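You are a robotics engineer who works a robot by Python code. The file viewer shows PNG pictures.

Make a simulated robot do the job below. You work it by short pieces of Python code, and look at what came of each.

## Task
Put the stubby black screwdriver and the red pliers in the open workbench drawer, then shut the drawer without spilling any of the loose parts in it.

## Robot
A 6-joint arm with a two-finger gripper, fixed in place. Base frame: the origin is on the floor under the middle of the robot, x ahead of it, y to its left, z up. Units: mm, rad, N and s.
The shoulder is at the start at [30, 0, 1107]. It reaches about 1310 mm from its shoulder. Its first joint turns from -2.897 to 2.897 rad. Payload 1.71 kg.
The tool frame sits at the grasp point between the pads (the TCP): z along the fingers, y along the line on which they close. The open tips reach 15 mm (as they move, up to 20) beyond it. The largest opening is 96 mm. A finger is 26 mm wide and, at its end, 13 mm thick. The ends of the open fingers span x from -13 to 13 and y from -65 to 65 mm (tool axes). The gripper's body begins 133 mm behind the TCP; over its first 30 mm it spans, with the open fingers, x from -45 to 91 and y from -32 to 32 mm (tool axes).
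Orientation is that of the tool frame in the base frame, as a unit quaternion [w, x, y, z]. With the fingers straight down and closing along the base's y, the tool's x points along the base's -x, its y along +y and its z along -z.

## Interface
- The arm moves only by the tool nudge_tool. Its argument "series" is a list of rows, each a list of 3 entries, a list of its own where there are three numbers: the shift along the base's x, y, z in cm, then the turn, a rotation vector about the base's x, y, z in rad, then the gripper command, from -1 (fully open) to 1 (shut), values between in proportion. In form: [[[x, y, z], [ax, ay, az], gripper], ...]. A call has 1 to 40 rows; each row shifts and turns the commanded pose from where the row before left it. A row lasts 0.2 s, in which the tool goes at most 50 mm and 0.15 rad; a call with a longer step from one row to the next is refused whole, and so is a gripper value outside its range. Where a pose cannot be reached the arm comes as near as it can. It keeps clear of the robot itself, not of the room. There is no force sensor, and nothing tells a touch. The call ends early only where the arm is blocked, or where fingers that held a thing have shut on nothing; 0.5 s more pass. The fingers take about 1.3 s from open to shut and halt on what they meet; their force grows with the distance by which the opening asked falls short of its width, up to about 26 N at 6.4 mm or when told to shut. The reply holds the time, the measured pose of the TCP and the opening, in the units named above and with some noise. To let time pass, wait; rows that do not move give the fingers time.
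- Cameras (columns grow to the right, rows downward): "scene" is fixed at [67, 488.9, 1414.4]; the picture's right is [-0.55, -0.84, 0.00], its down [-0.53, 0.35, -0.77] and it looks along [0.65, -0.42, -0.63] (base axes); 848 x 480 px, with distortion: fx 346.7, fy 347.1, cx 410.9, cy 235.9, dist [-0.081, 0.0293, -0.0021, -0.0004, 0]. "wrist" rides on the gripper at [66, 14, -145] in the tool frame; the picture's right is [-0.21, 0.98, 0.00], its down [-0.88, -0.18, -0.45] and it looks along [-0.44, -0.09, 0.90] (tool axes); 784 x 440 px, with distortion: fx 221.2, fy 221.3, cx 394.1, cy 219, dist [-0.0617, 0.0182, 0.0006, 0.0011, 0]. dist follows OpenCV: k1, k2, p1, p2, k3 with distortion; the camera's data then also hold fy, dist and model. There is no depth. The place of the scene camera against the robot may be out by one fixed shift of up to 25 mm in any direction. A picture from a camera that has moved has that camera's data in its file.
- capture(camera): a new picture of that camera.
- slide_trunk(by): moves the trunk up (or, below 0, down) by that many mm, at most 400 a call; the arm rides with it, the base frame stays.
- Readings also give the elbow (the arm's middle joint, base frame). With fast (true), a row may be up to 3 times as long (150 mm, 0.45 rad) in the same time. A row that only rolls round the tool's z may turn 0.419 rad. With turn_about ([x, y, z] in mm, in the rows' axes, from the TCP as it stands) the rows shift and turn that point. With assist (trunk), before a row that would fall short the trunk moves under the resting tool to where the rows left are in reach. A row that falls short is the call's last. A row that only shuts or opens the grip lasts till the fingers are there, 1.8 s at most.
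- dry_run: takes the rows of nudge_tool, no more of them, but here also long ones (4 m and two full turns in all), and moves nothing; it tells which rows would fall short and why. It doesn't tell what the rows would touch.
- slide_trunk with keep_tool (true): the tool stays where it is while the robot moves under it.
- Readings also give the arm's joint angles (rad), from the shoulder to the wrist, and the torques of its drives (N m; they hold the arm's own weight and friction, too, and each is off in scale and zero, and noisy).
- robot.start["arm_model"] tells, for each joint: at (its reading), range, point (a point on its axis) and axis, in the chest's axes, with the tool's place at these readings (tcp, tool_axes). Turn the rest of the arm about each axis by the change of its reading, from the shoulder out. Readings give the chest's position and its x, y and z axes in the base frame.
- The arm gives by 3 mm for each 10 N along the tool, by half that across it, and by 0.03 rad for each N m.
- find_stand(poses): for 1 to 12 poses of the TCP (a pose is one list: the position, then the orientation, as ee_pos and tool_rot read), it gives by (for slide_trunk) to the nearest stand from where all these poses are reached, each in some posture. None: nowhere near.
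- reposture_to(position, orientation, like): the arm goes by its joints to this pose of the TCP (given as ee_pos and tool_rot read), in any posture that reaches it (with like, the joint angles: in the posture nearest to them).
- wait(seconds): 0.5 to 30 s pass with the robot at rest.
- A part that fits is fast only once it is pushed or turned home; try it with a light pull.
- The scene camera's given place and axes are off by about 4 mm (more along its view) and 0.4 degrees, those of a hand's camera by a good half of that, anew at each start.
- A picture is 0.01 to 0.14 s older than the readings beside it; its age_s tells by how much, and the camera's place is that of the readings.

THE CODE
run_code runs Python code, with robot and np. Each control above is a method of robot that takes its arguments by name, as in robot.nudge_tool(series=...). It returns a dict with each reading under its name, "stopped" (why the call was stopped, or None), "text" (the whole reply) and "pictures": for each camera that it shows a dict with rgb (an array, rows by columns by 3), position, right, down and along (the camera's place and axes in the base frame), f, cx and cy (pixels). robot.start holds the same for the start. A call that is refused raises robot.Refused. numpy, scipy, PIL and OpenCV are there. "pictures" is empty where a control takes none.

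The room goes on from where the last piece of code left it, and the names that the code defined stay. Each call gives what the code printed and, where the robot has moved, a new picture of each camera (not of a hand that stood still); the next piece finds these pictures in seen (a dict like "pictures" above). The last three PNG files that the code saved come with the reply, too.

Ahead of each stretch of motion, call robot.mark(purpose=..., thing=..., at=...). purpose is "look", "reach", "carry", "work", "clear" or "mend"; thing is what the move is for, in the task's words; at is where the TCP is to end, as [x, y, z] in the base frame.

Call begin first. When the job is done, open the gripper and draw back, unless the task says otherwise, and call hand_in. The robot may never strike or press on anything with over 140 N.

Request:
begin()

```text
The code runs in /workdir/runs/start0.
clock: 0.0
ee_pos: [452.4, -297.3, 1195.7]
tool_rot: [-0.001, 0.0, 1.0, 0.0]
grip_width: 96.2
joint angles: [0.637, -0.077, 0.0, 1.899, 0.007, 1.559, -0.637]
joint torques: [0.22, -11.01, -1.14, -17.28, -0.08, 0.0, -0.16]
elbow: [-0.6, 23.2, 1600.9]
trunk travel left (down, up): [-274.0, 116.0]
chest position: [17.9, 1.2, 1106.4]
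chest axes: [[0.9999, 0.0, -0.0156], [0.0, 1.0, 0.0], [0.0156, 0.0, 0.9999]]
at 0 s; pictures: scene, wrist
```

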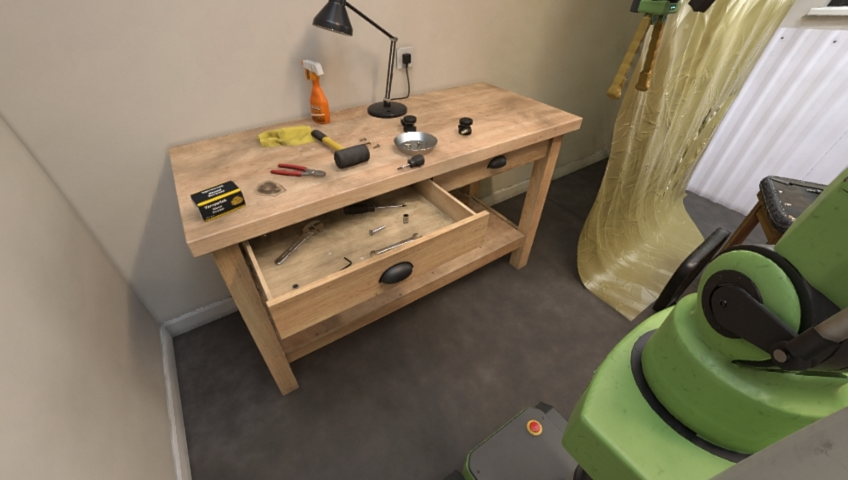

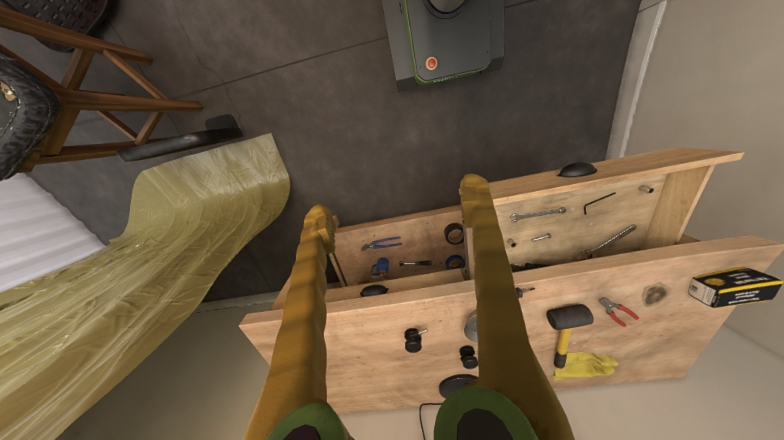

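```python
import cv2, json
from PIL import Image
S=robot.start
print(S.keys())
print(S['text'])
print(S['arm_model'])
for k,p in S['pictures'].items():
    print(k,{a:b for a,b in p.items() if a!='rgb'})
def crop(p,box,name,s=4):
    im=Image.fromarray(p['rgb']).crop(box); im=im.resize((im.width*s,im.height*s),Image.BICUBIC); im.save(name)
P0=S['pictures']
crop(P0['scene'],(160,60,600,360),'a.png',4)
crop(P0['wrist'],(440,130,784,400),'b.png',5)
```

```text
dict_keys(['stopped', 'text', 'clock', 'ee_pos', 'tool_rot', 'grip_width', 'joint angles', 'joint torques', 'elbow', 'trunk travel left (down, up)', 'chest position', 'chest axes', 'pictures', 'arm_model'])
clock: 0.0
ee_pos: [452.4, -297.3, 1195.7]
tool_rot: [-0.001, 0.0, 1.0, 0.0]
grip_width: 96.2
joint angles: [0.637, -0.077, 0.0, 1.899, 0.007, 1.559, -0.637]
joint torques: [0.22, -11.01, -1.14, -17.28, -0.08, 0.0, -0.16]
elbow: [-0.6, 23.2, 1600.9]
trunk travel left (down, up): [-274.0, 116.0]
chest position: [17.9, 1.2, 1106.4]
chest axes: [[0.9999, 0.0, -0.0156], [0.0, 1.0, 0.0], [0.0156, 0.0, 0.9999]]
{'at': [0.63705, -0.07767, 0.0, 1.89927, 0.00785, 1.55858, -0.63687], 'range': [[-2.86234, 2.86234], [-0.90757, 1.46608], [0.0, 0.0], [0.48869, 2.9147], [-2.86234, 2.86234], [-2.00713, 2.00713], [-3.00197, 3.00197]], 'point': [[15.5, 0.0, -177.4], [12.8, 0.0, 0.6], [1.1, 6.9, 149.8], [-26.1, 23.0, 497.8], [326.8, -236.4, 354.6], [407.2, -295.9, 355.9], [409.1, -295.9, 290.9]], 'axis': [[0.0156, 0.0, -0.9999], [0.0, 0.0, 0.0], [0.0, 0.0, 0.0], [0.0, 0.0, 0.0], [0.8038, -0.5948, 0.0125], [0.5946, 0.8039, 0.017], [0.0301, -0.0011, -0.9996]], 'slides': [False, False, False, False, False, False, False], 'tcp': [414.7, -296.1, 104.0], 'tool_axes': [[-0.9996, 0.0001, -0.0301], [0.0002, 1.0, -0.0011], [0.0301, -0.0011, -0.9996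]]}
scene {'position': array([  67. ,  488.9, 1414.4]), 'right': array([-0.5458, -0.8379,  0.    ]), 'down': array([-0.5314,  0.3462, -0.7731]), 'along': array([ 0.6478, -0.422 , -0.6342]), 'f': 346.7, 'cx': 410.9, 'cy': 235.9, 'fy': 347.1, 'dist': array([-0.081 ,  0.0293, -0.0021, -0.0004,  0.    ]), 'model': 'radial', 'age_s': 0.018}
wrist {'position': array([ 387.5, -281.3, 1341.5]), 'right': array([0.2086, 0.978 , 0.001 ]), 'down': array([ 0.8766, -0.1874,  0.4432]), 'along': array([ 0.4337, -0.0915, -0.8964]), 'f': 221.2, 'cx': 394.1, 'cy': 219.0, 'fy': 221.3, 'dist': array([-0.0617,  0.0182,  0.0006,  0.0011,  0.    ]), 'model': 'radial', 'age_s': 0.017}
at 0 s; pictures: a.png, b.png
```

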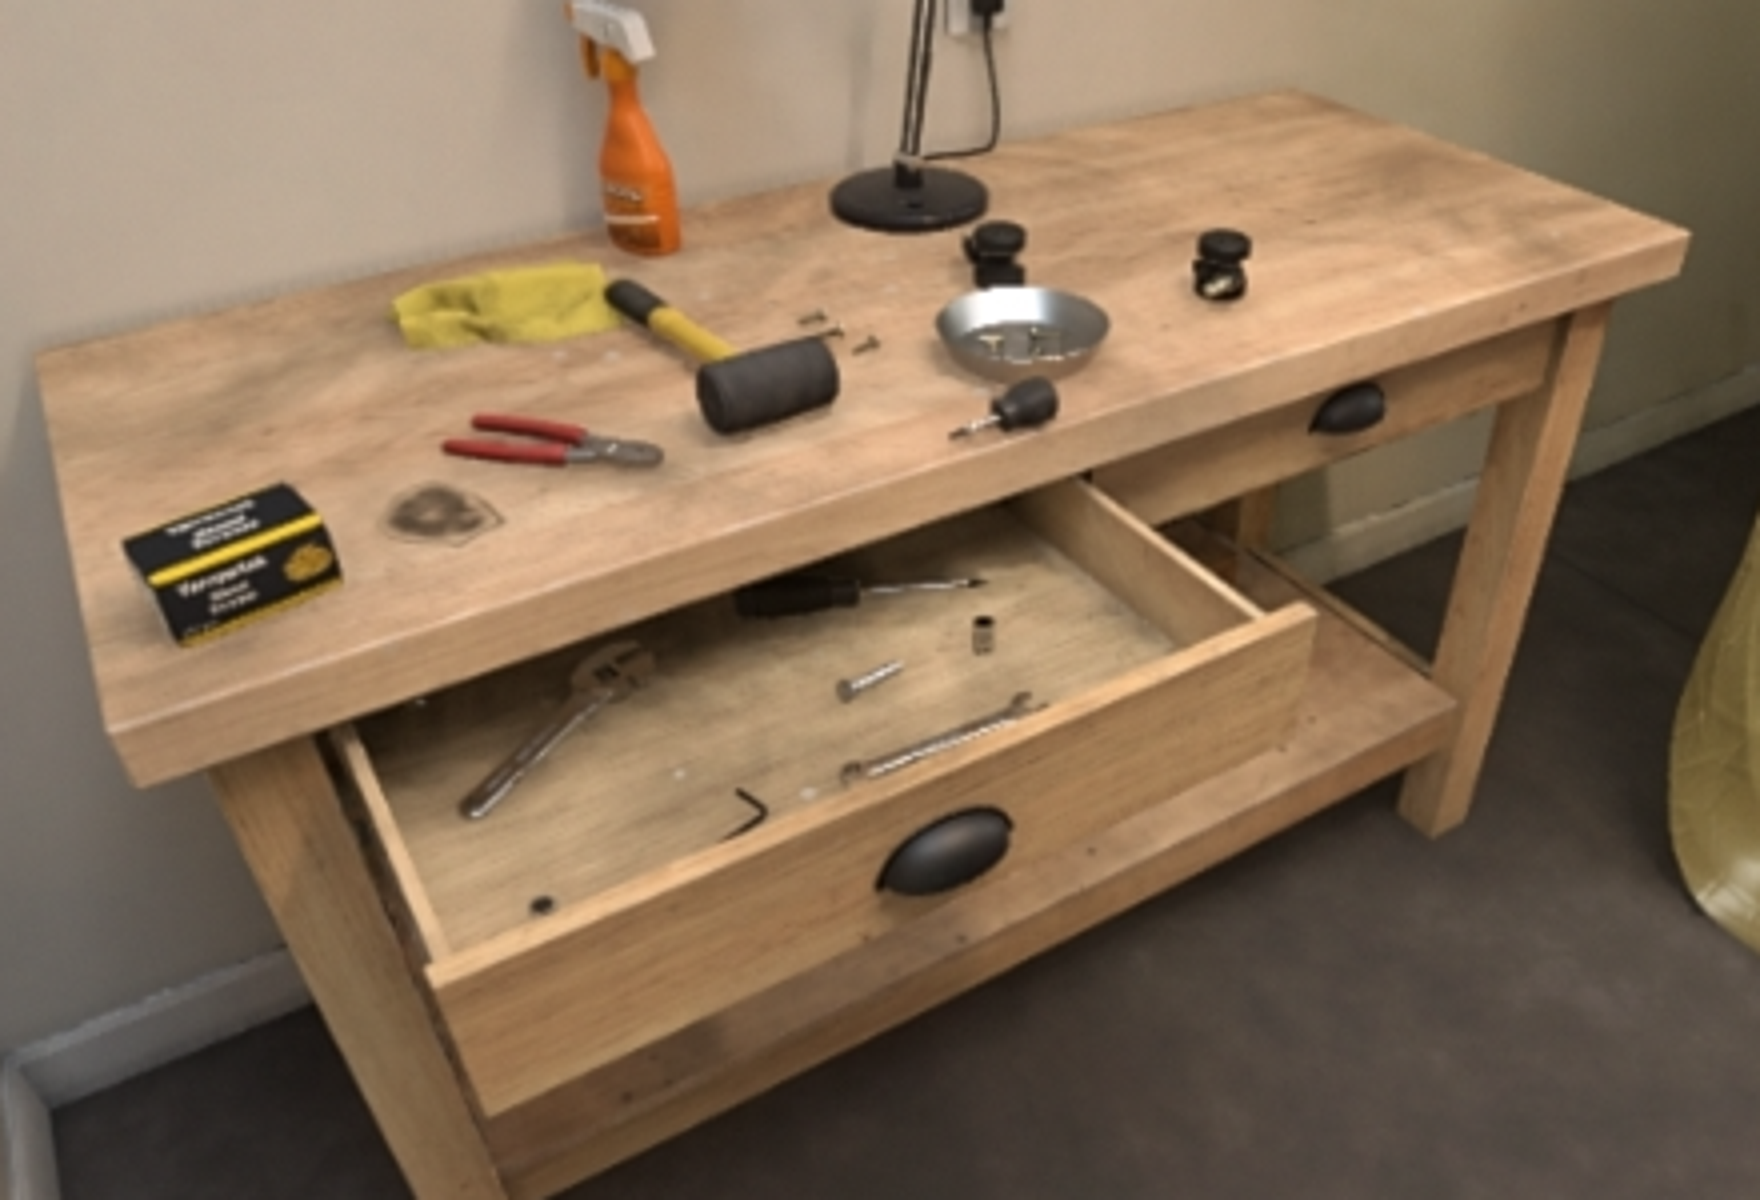

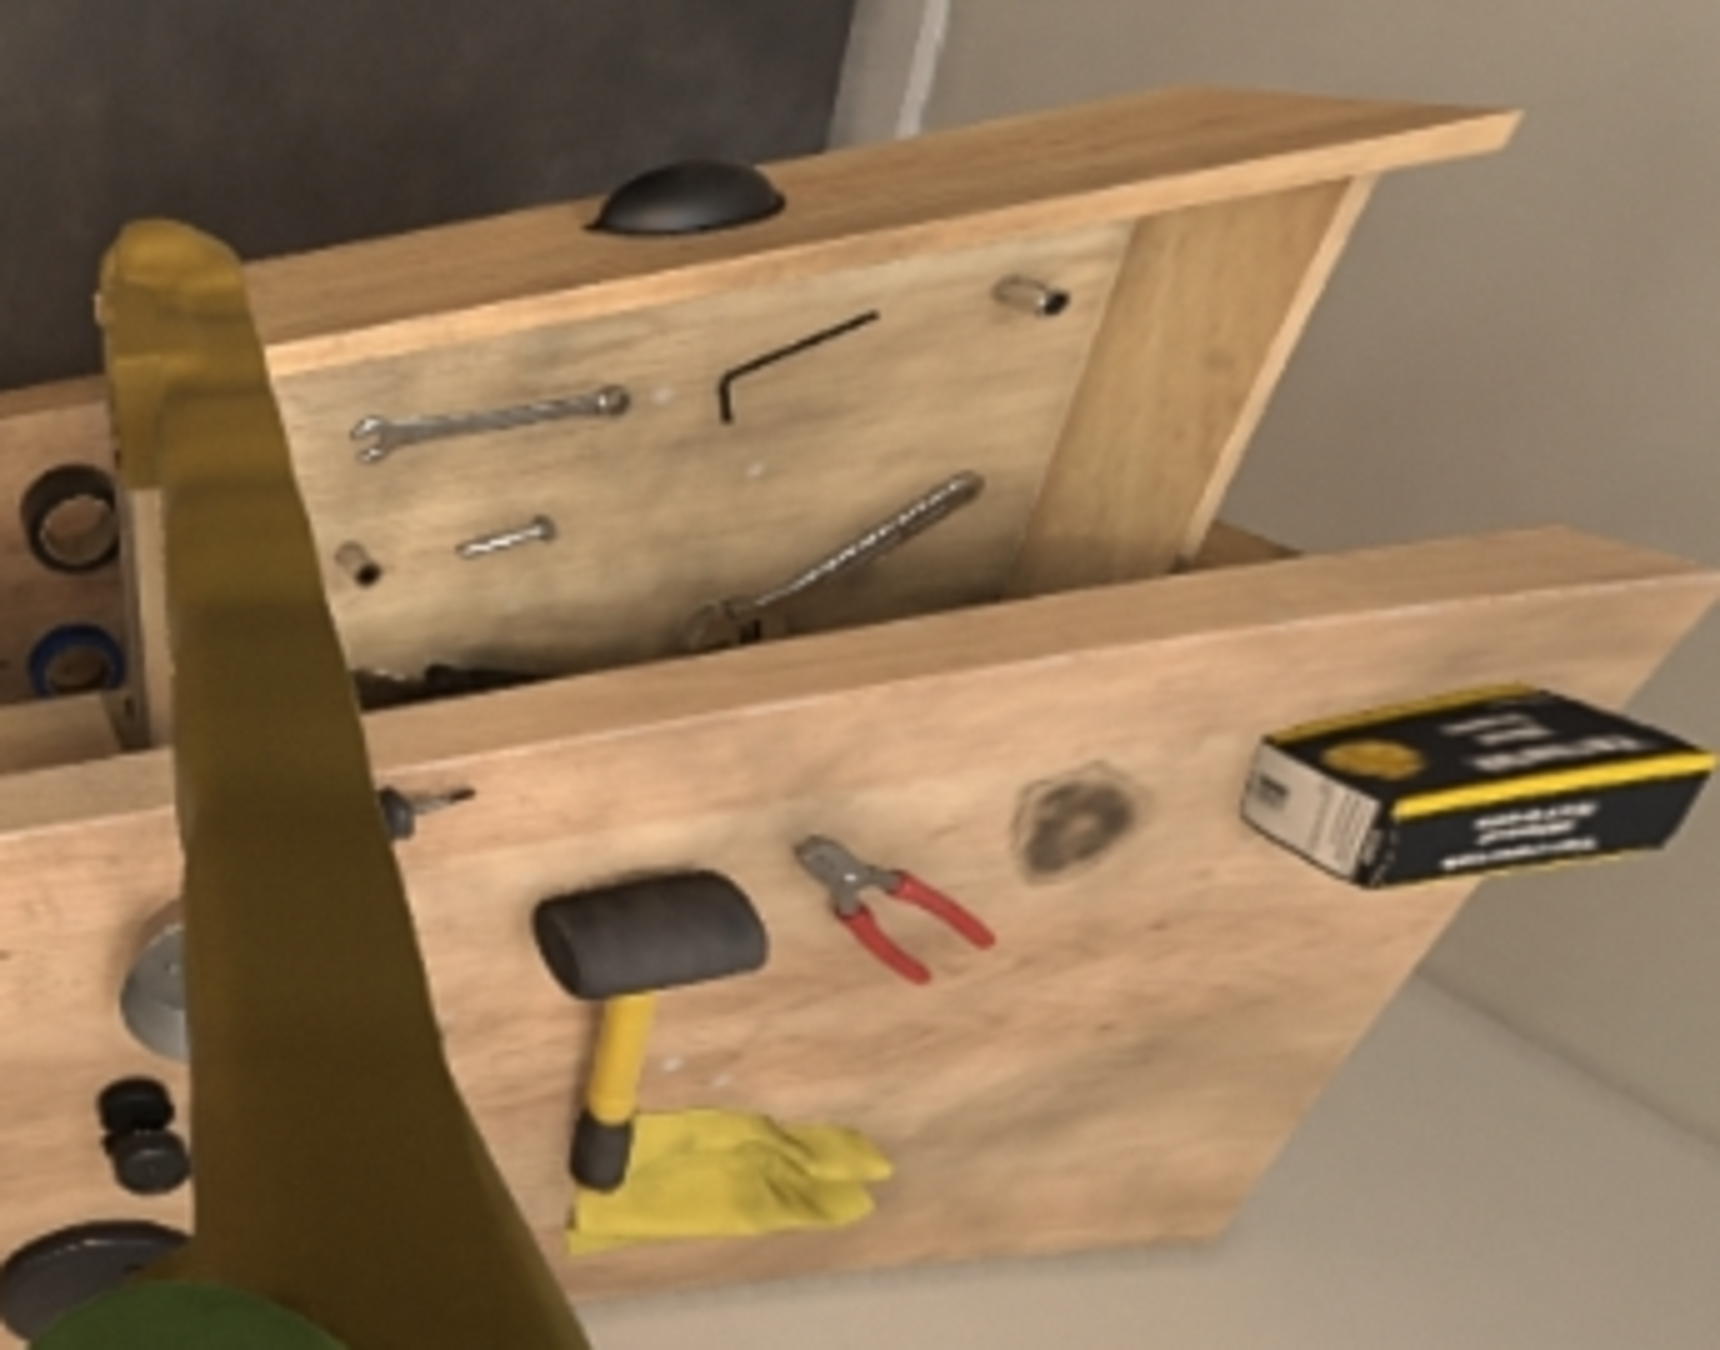

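```python
from scipy.spatial.transform import Rotation as Rot
def Kd(p): return np.array([[p['f'],0,p['cx']],[0,p.get('fy',p['f']),p['cy']],[0,0,1.]]),np.array(p['dist'],float)
def Rc(p): return np.array([p['right'],p['down'],p['along']],float)
def ray(p,uv):
    K,d=Kd(p)
    n=cv2.undistortPointsIter(np.array([[uv]],float),K,d,None,None,(cv2.TERM_CRITERIA_COUNT|cv2.TERM_CRITERIA_EPS,100,1e-9))[0,0]
    v=Rc(p).T@np.array([n[0],n[1],1]); return np.array(p['position'],float),v/np.linalg.norm(v)
def proj(p,X):
    K,d=Kd(p); X=np.atleast_2d(np.array(X,float))
    c=(X-p['position'])@Rc(p).T
    return cv2.projectPoints(c,np.zeros(3),np.zeros(3),K,d)[0][:,0]
def tri(obs):
    A=np.zeros((3,3));b=np.zeros(3);rs=[ray(p,uv) for p,uv in obs]
    for o,v in rs:
        M=np.eye(3)-np.outer(v,v);A+=M;b+=M@o
    X=np.linalg.solve(A,b)
    return X.round(1),[round(float(np.linalg.norm(np.cross(X-o,v))),1) for o,v in rs]
def onz(p,uv,z):
    o,v=ray(p,uv); return (o+v*(z-o[2])/v[2]).round(1)
def un(box,s): return lambda x,y:(box[0]+(x+.5)/s-.5,box[1]+(y+.5)/s-.5)
a=un((160,60),4); b=un((440,130),5)
sc,wr=P0['scene'],P0['wrist']
pts={'bench FL top':((108,731),(1720,574)),'bench FL bottom':((137,788),(1560,527)),
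'drawer FL top outer':((436,987),(1523,111)),'drawer FL top inner':((426,967),(1505,146)),'drawer FL bottom':((492,1117),(1200,88)),
'plier tip':((661,457),(805,843)),'plier h1':((444,446),(991,943)),'plier h2':((473,420),(925,980)),'sd tip':((951,435),(473,793)),
'socket top':((984,621),(367,573)),'socket2 top':((542,904),(1055,300)),'hex end':((738,791),(727,420)),'adj end':((470,810),(975,483)),'bolt head':((845,690),(543,528)),'ring':((853,773),(612,401)),
'handle L':((880,888),(785,203)),'handle R':((1012,825),(587,227)),'bench BL':((36,355),(1222,1236))}
for k,(u,v) in pts.items(): print(k,*tri([(sc,a(*u)),(wr,b(*v))]))
```

```text
bench FL top [882.7 605.7 882. ] [2.4, 2.4]
bench FL bottom [881.3 606.3 838.1] [1.0, 1.0]
drawer FL top outer [632.5 488.6 829.6] [1.3, 1.3]
drawer FL top inner [648.5 489.4 830.2] [1.0, 1.0]
drawer FL bottom [631.  489.  715.6] [5.3, 5.3]
plier tip [978.6 203.  897.7] [3.0, 3.0]
plier h1 [1094.4  336.9  896.7] [1.5, 1.5]
plier h2 [1122.5  305.7  897.1] [2.0, 2.0]
sd tip [887.9   3.1 899.4] [1.1, 1.1]
socket top [835.    8.9 759. ] [0.0, 0.0]
socket2 top [734.4 410.1 753.9] [0.5, 0.5]
hex end [790.  249.6 730. ] [0.4, 0.4]
adj end [872.3 421.8 732.8] [0.4, 0.4]
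bolt head [841.1 133.5 738.2] [0.2, 0.2]
ring [758.9 171.4 732.7] [0.4, 0.4]
handle L [628.9 224.1 765. ] [7.1, 7.1]
handle R [626.5 120.8 763.2] [2.4, 2.4]
bench BL [1486.3  603.   890.2] [3.9, 3.9]
at 0 s; pictures: none, as the robot has not moved
```

```python
def avgcap(cam,n=6):
    ps=[robot.capture(camera=cam)['pictures'][cam] for i in range(n)]
    p=dict(ps[-1]); p['rgb']=np.mean([q['rgb'].astype(float) for q in ps],0).round().astype(np.uint8)
    for k in ['position','right','down','along']: p[k]=np.mean([q[k] for q in ps],0)
    return p
sc=avgcap('scene'); wr=avgcap('wrist')
def ortho(p,z,xr,yr,name,s=2,grid=50):
    # image: up=+x, left=+y
    xs=np.arange(xr[1],xr[0],-1/s); ys=np.arange(yr[1],yr[0],-1/s)
    X,Y=np.meshgrid(xs,ys,indexing='ij')
    Pw=np.stack([X,Y,np.full_like(X,z)],-1).reshape(-1,3)
    c=(Pw-p['position'])@Rc(p).T; K,d=Kd(p)
    x=c[:,0]/c[:,2];y=c[:,1]/c[:,2];r2=x*x+y*y;k=1+d[0]*r2+d[1]*r2*r2
    u=(x*k+2*d[2]*x*y+d[3]*(r2+2*x*x))*K[0,0]+K[0,2]; v=(y*k+d[2]*(r2+2*y*y)+2*d[3]*x*y)*K[1,1]+K[1,2]
    u[c[:,2]<=0]=-9
    im=cv2.remap(p['rgb'],u.reshape(X.shape).astype('f4'),v.reshape(X.shape).astype('f4'),cv2.INTER_CUBIC)
    ov=im.copy()
    for x in range(int(np.ceil(xr[0]/grid)*grid),int(xr[1])+1,grid):
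        r=int((xr[1]-x)*s); cv2.line(ov,(0,r),(im.shape[1],r),(0,255,255),1); cv2.putText(im,str(x),(2,r-2),0,.5,(0,0,255),1);cv2.putText(ov,str(x),(2,r-2),0,.5,(0,0,255),1)
    for y in range(int(np.ceil(yr[0]/grid)*grid),int(yr[1])+1,grid):
        r=int((yr[1]-y)*s); cv2.line(ov,(r,0),(r,im.shape[0]),(0,255,255),1); cv2.putText(im,str(y),(r+2,14),0,.5,(0,0,255),1);cv2.putText(ov,str(y),(r+2,14),0,.5,(0,0,255),1)
    im=cv2.addWeighted(im,.65,ov,.35,0)
    if name: Image.fromarray(im).save(name)
    return im
ortho(sc,885,(780,1520),(-500,660),'a.png',1.4)
ortho(sc,829,(560,1000),(-300,660),'b.png',1.5)
ortho(wr,728,(560,1100),(-200,560),'c.png',1.8)
for k,u in {'bench FR':(1690,232),'bench FL':(108,731),'BR':(1285,88),'BL':(36,355)}.items(): print(k,onz(sc,a(*u),885))
for k,u in {'dr FR out':(1316,612),'dr FR in':(1301,602),'FL':(436,987)}.items(): print(k,onz(sc,a(*u),829))
```

```text
bench FR [ 875.2 -916.2  885. ]
bench FL [882.4 605.8 885. ]
BR [1506.4 -903.5  885. ]
BL [1511.9  605.2  885. ]
dr FR out [ 630.7 -148.5  829. ]
dr FR in [ 646.1 -147.9  829. ]
FL [631.3 488.4 829. ]
at 0 s; pictures: a.png, b.png, c.png
```

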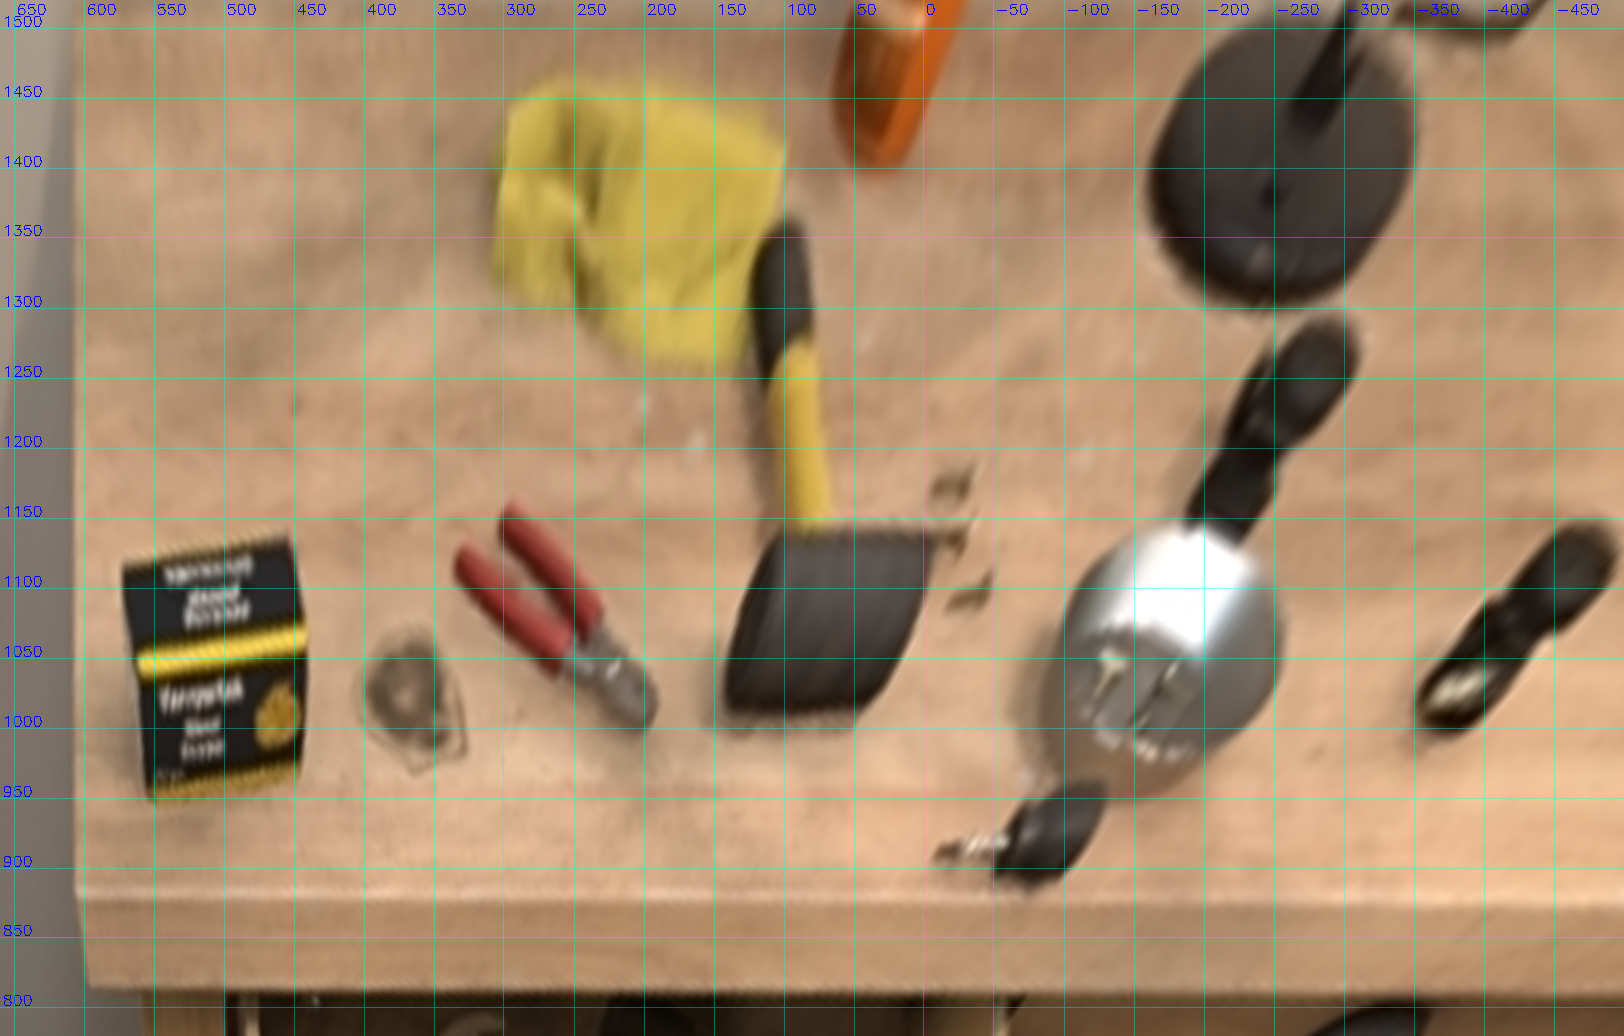

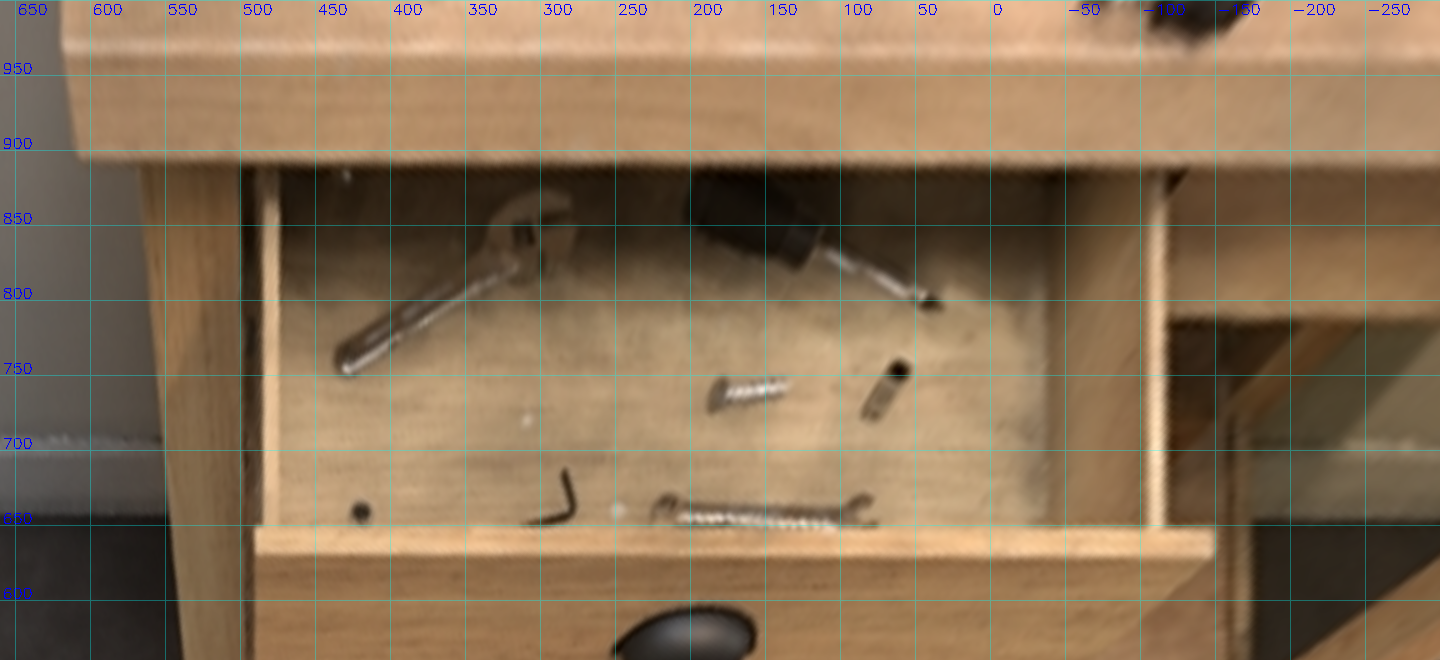

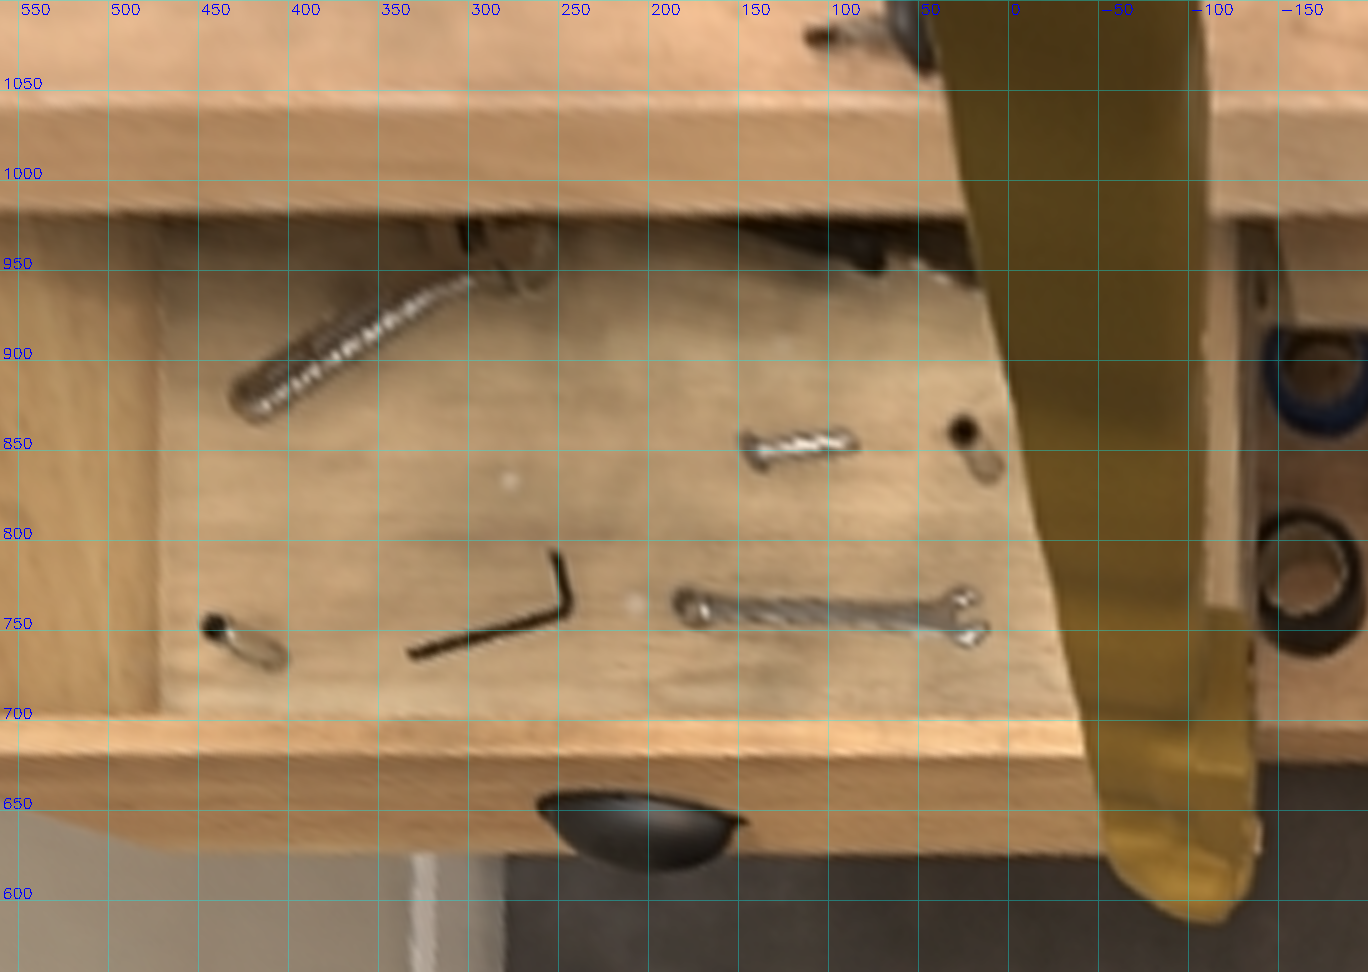

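```python
crop(sc,(385,120,450,180),'a.png',16)
crop(sc,(260,140,380,200),'b.png',12)
R0=Rot.from_matrix(np.diag([-1.,1,-1]))
def Rt(yaw,lean=0,az=None):
    # yaw deg about z; lean deg: fingers point outward toward azimuth az
    az=yaw if az is None else az
    ax=np.array([np.sin(np.radians(az)),-np.cos(np.radians(az)),0])
    return Rot.from_rotvec(ax*np.radians(lean))*Rot.from_euler('z',yaw,degrees=True)*R0
def q(R): x=R.as_quat(); return [float(x[3]),float(x[0]),float(x[1]),float(x[2])]
def fromq(w): return Rot.from_quat([w[1],w[2],w[3],w[0]])
cur={'p':np.array(S['ee_pos'],float),'R':fromq(S['tool_rot']),'g':-1.}
def longrows(wps):
    p,R=cur['p'],cur['R'];rows=[]
    for P,RR in wps:
        rows.append([((np.array(P)-p)/10).tolist(),(RR*R.inv()).as_rotvec().tolist(),cur['g']]);p=np.array(P,float);R=RR
    return rows
print(Rt(42,20).as_matrix().round(2))
for lean in [0,10,20]:
    r=robot.dry_run(series=longrows([((900,-62,1000),Rt(90)),((900,-62,905),Rt(90)),((900,-62,960),Rt(90)),((770,-50,950),Rt(90)),((770,-50,750),Rt(90)),((770,-50,950),Rt(90)),((1050,262,980),Rt(42,lean)),((1050,262,905),Rt(42,lean))]))
    print(lean,r['text'])
```

```text
[[-0.7  -0.67  0.25]
 [-0.63  0.74  0.23]
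 [-0.34 -0.   -0.94]]
0 every row is in reach
10 every row is in reach
20 every row is in reach
at 0 s; pictures: scene, wrist, a.png, b.png
```

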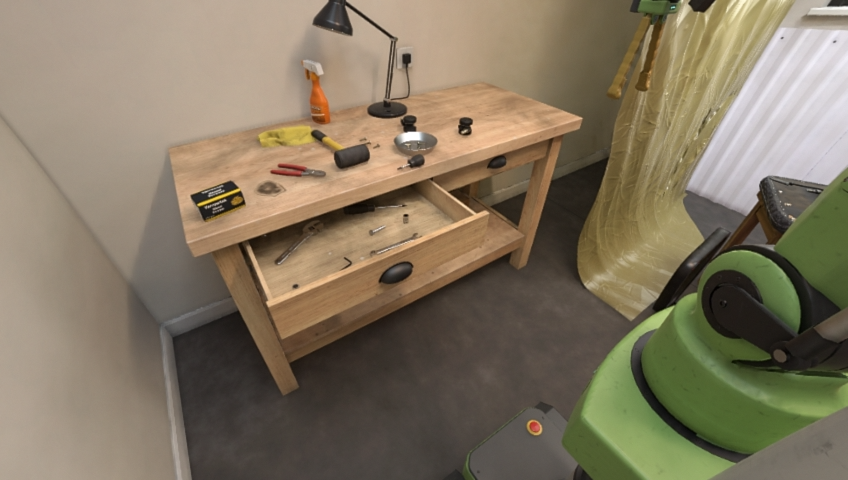

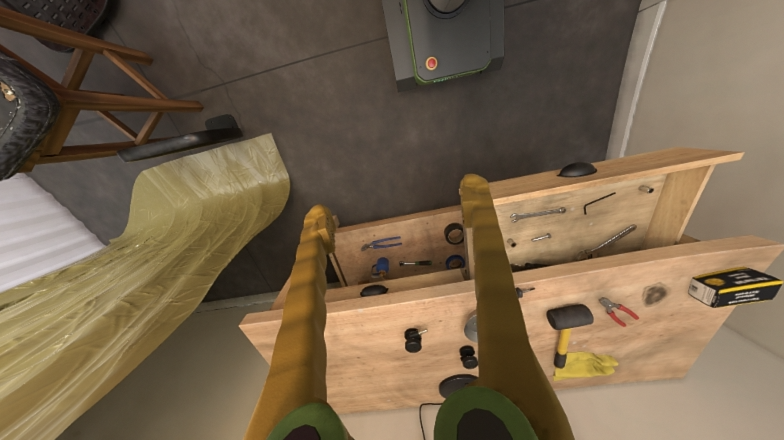

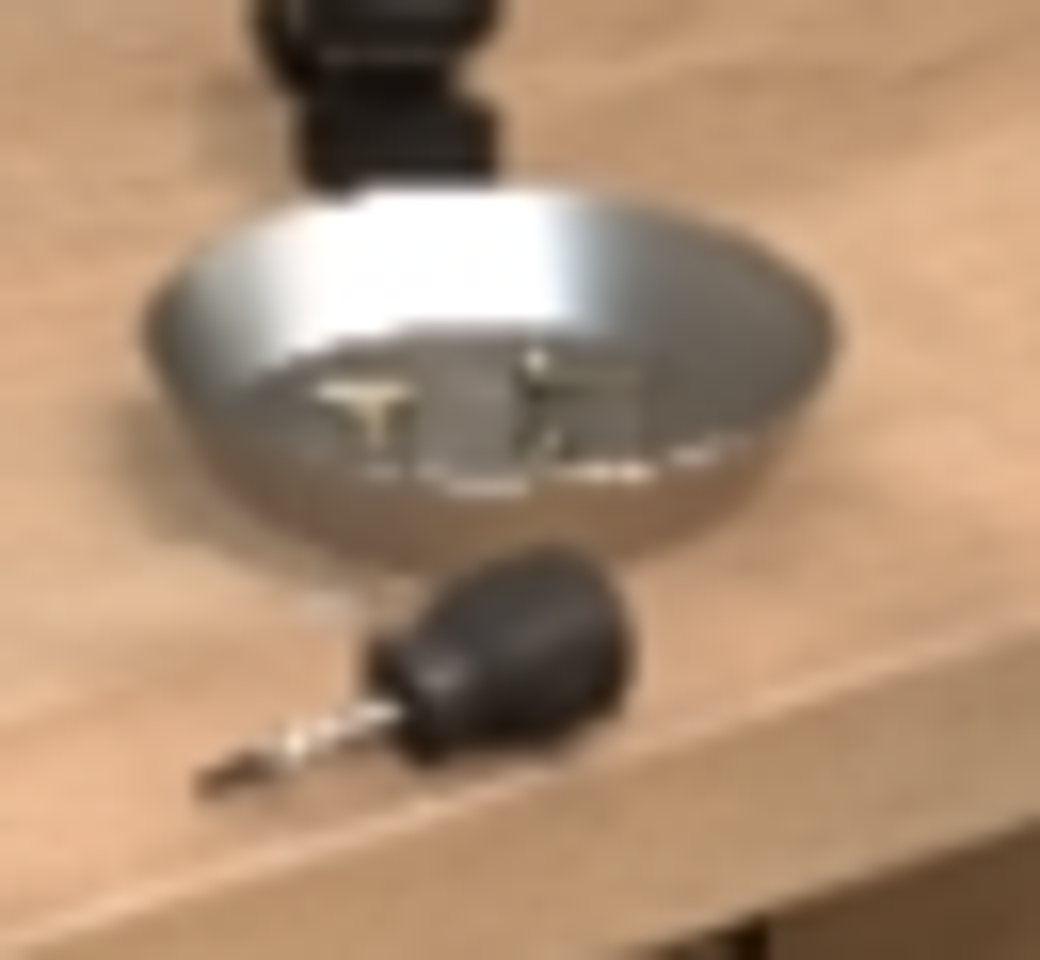

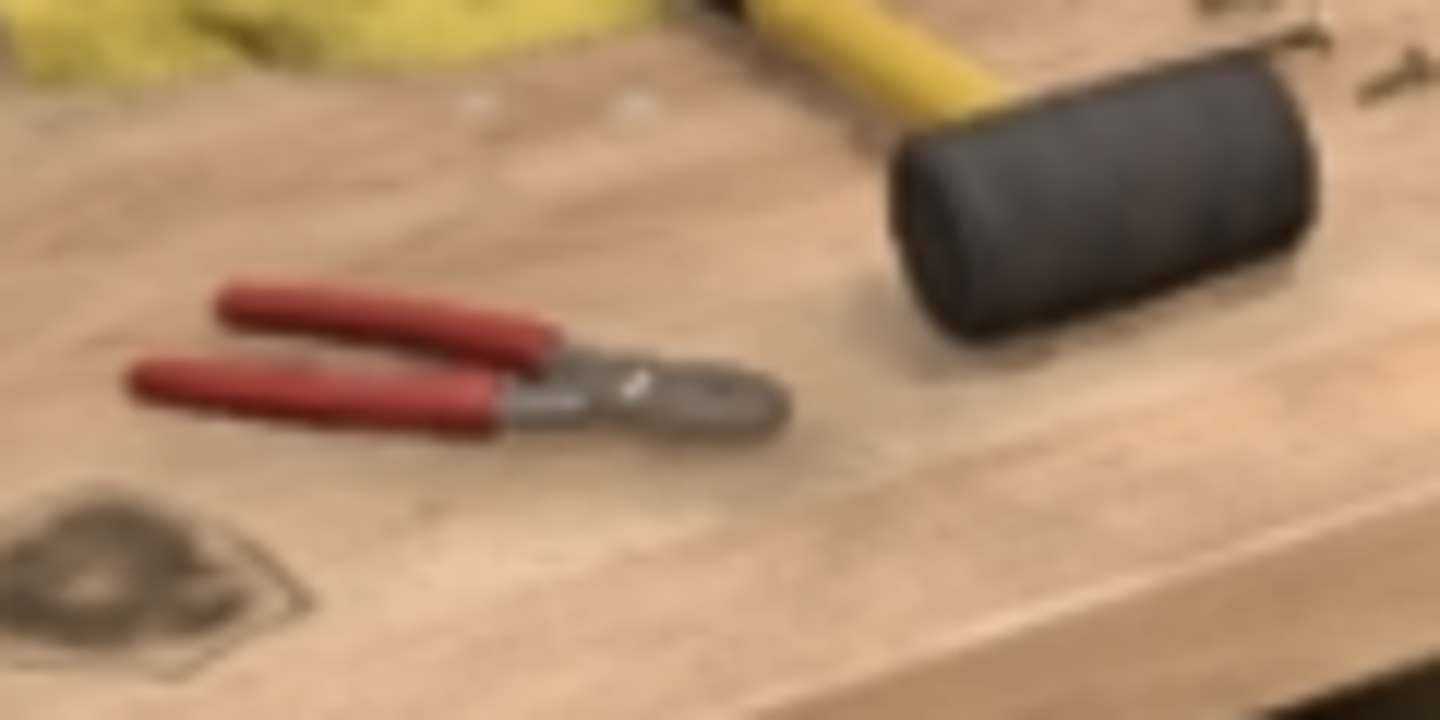

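```python
for uv in [(333,24),(313,24),(352,33),(395,40),(388,100)]:
    o,v=ray(sc,uv); print(uv,[ (o+v*(x-o[0])/v[0]).round() for x in (1000,1100,1200,1300,1400)])
c=un((385,120),16)
for z in (915,925): print(z,[onz(sc,c(*u),z) for u in [(142,325),(838,335),(490,487),(470,187)]])
print([onz(sc,c(*u),901) for u in [(197,787),(405,708),(535,645),(615,610)]])

def plan(wps,speed=38,rot=0.11,blend=40,ramp=2.5,n=None):
    """wps: list of (pos,R,g). Rounded corners, eased ends. speed mm/row."""
    P=[cur['p']]+[np.array(w[0],float) for w in wps]; Rs=[cur['R']]+[w[1] for w in wps]; G=[cur['g']]+[w[2] for w in wps]
    sp=[w[3] if len(w)>3 else speed for w in wps]
    T=[0]
    for i in range(len(wps)):
        T.append(T[-1]+max(np.linalg.norm(P[i+1]-P[i])/sp[i],(Rs[i+1]*Rs[i].inv()).magnitude()/rot,1e-3))
    V=np.array([np.r_[P[i],(Rs[i]*Rs[0].inv()).as_rotvec(),G[i]] for i in range(len(P))])
    N=int(np.ceil(T[-1]+ramp)); T=np.array(T)*(N-ramp)/T[-1]
    f=lambda t:np.stack([np.interp(t,T,V[:,k]) for k in range(7)],-1)
    Q=np.array([f(np.linspace(i-ramp,i,60)).mean(0) for i in range(N+1)])
    rows=[]
    for i in range(N):
        dR=Rot.from_rotvec(Q[i+1,3:6])*Rot.from_rotvec(Q[i,3:6]).inv()
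        rows.append([((Q[i+1,:3]-Q[i,:3])/10).tolist(),dR.as_rotvec().tolist(),float(np.clip(Q[i+1,6],-1,1))])
    return rows,Q
def show(r): print({k:r[k] for k in ['stopped','clock','ee_pos','tool_rot','grip_width','joint angles','joint torques','chest position']})
def go(wps,extra=None,**kw):
    global last
    rows,Q=plan(wps,**kw); g=wps[-1][2]
    for e in (extra or []): rows.append([[0,0,0],[0,0,0],e]); g=e
    d=robot.dry_run(series=rows)['text']
    if 'every row is in reach' not in d: print('NOT RUN',d); return
    last=robot.nudge_tool(series=rows); print(len(rows),'rows'); show(last)
    if last['stopped']: cur.update(p=np.array(last['ee_pos'],float),R=fromq(last['tool_rot']),g=g)
    else: cur.update(p=np.array(wps[-1][0],float),R=wps[-1][1],g=g)
    return last
gw=lambda w:1-2*w/96
rows,Q=plan([((885,-62,1010),Rt(90),gw(70))],speed=42);print(len(rows),robot.dry_run(series=rows)['text'])
```

```text
(333, 24) [array([1000.,  113., 1288.]), array([1100.,   73., 1275.]), array([1200.,   33., 1261.]), array([1300.,   -7., 1248.]), array([1400.,  -48., 1234.])]
(313, 24) [array([1000.,  165., 1293.]), array([1100.,  130., 1280.]), array([1200.,   96., 1266.]), array([1300.,   61., 1253.]), array([1400.,   26., 1240.])]
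(352, 33) [array([1000.,   64., 1263.]), array([1100.,   18., 1247.]), array([1200.,  -27., 1231.]), array([1300.,  -73., 1215.]), array([1400., -119., 1199.])]
(395, 40) [array([1000.,  -66., 1234.]), array([1100., -125., 1215.]), array([1200., -185., 1196.]), array([1300., -244., 1177.]), array([1400., -304., 1157.])]
(388, 100) [array([1000.,  -36., 1072.]), array([1100.,  -92., 1035.]), array([1200., -148.,  998.]), array([1300., -205.,  961.]), array([1400., -261.,  925.])]
915 [array([1047.5,  -77.8,  915. ]), array([ 961.5, -200.7,  915. ]), array([940.1, -96.5, 915. ]), array([1071.5, -178.5,  915. ])]
925 [array([1027.8,  -66.4,  925. ]), array([ 943.6, -186.9,  925. ]), array([922.6, -84.8, 925. ]), array([1051.4, -165.2,  925. ])]
[array([886.5,   6.4, 901. ]), array([891.6, -44.4, 901. ]), array([899.9, -80.7, 901. ]), array([ 903.8, -102.8,  901. ])]
17 every row is in reach
at 0 s; pictures: scene, wrist
```

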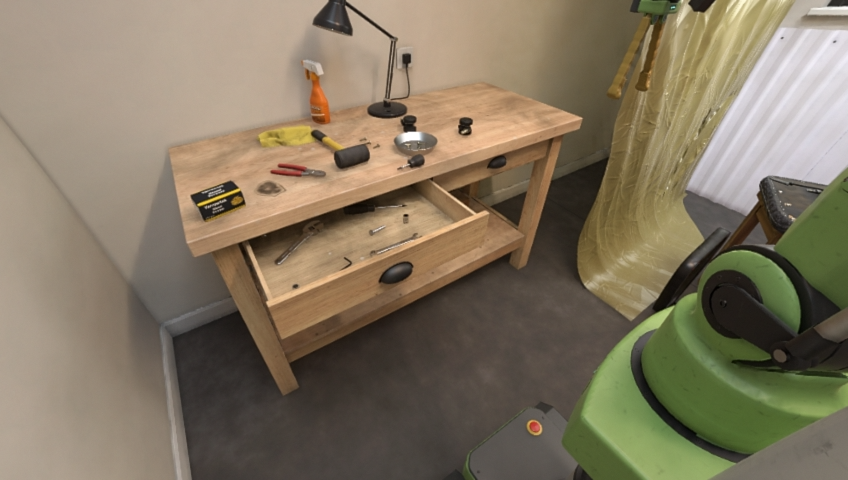

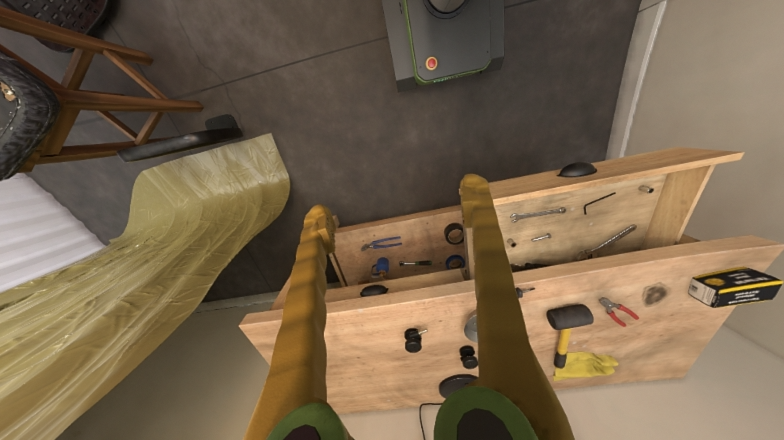

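```python
robot.mark(purpose='reach',thing='stubby black screwdriver',at=[897,-70,906])
go([((892,-72,985),Rt(98),gw(62))],speed=42,rot=0.125)
w1=avgcap('wrist'); s1=avgcap('scene')
crop(w1,(150,0,700,440),'a.png',3)
ortho(w1,901,(800,1100),(-230,80),'b.png',4,grid=20)
```

```text
17 rows
{'stopped': None, 'clock': 5.0, 'ee_pos': [892.5, -71.2, 987.2], 'tool_rot': [-0.002, 0.755, -0.656, -0.003], 'grip_width': 61.2, 'joint angles': [0.086, 0.747, 0.0, 2.066, 0.009, 1.557, -1.796], 'joint torques': [-1.05, -28.66, -0.97, -15.78, -0.01, -0.13, -0.03], 'chest position': [18.3, 1.1, 1106.4]}
at 5 s; pictures: scene, wrist, a.png, b.png
```

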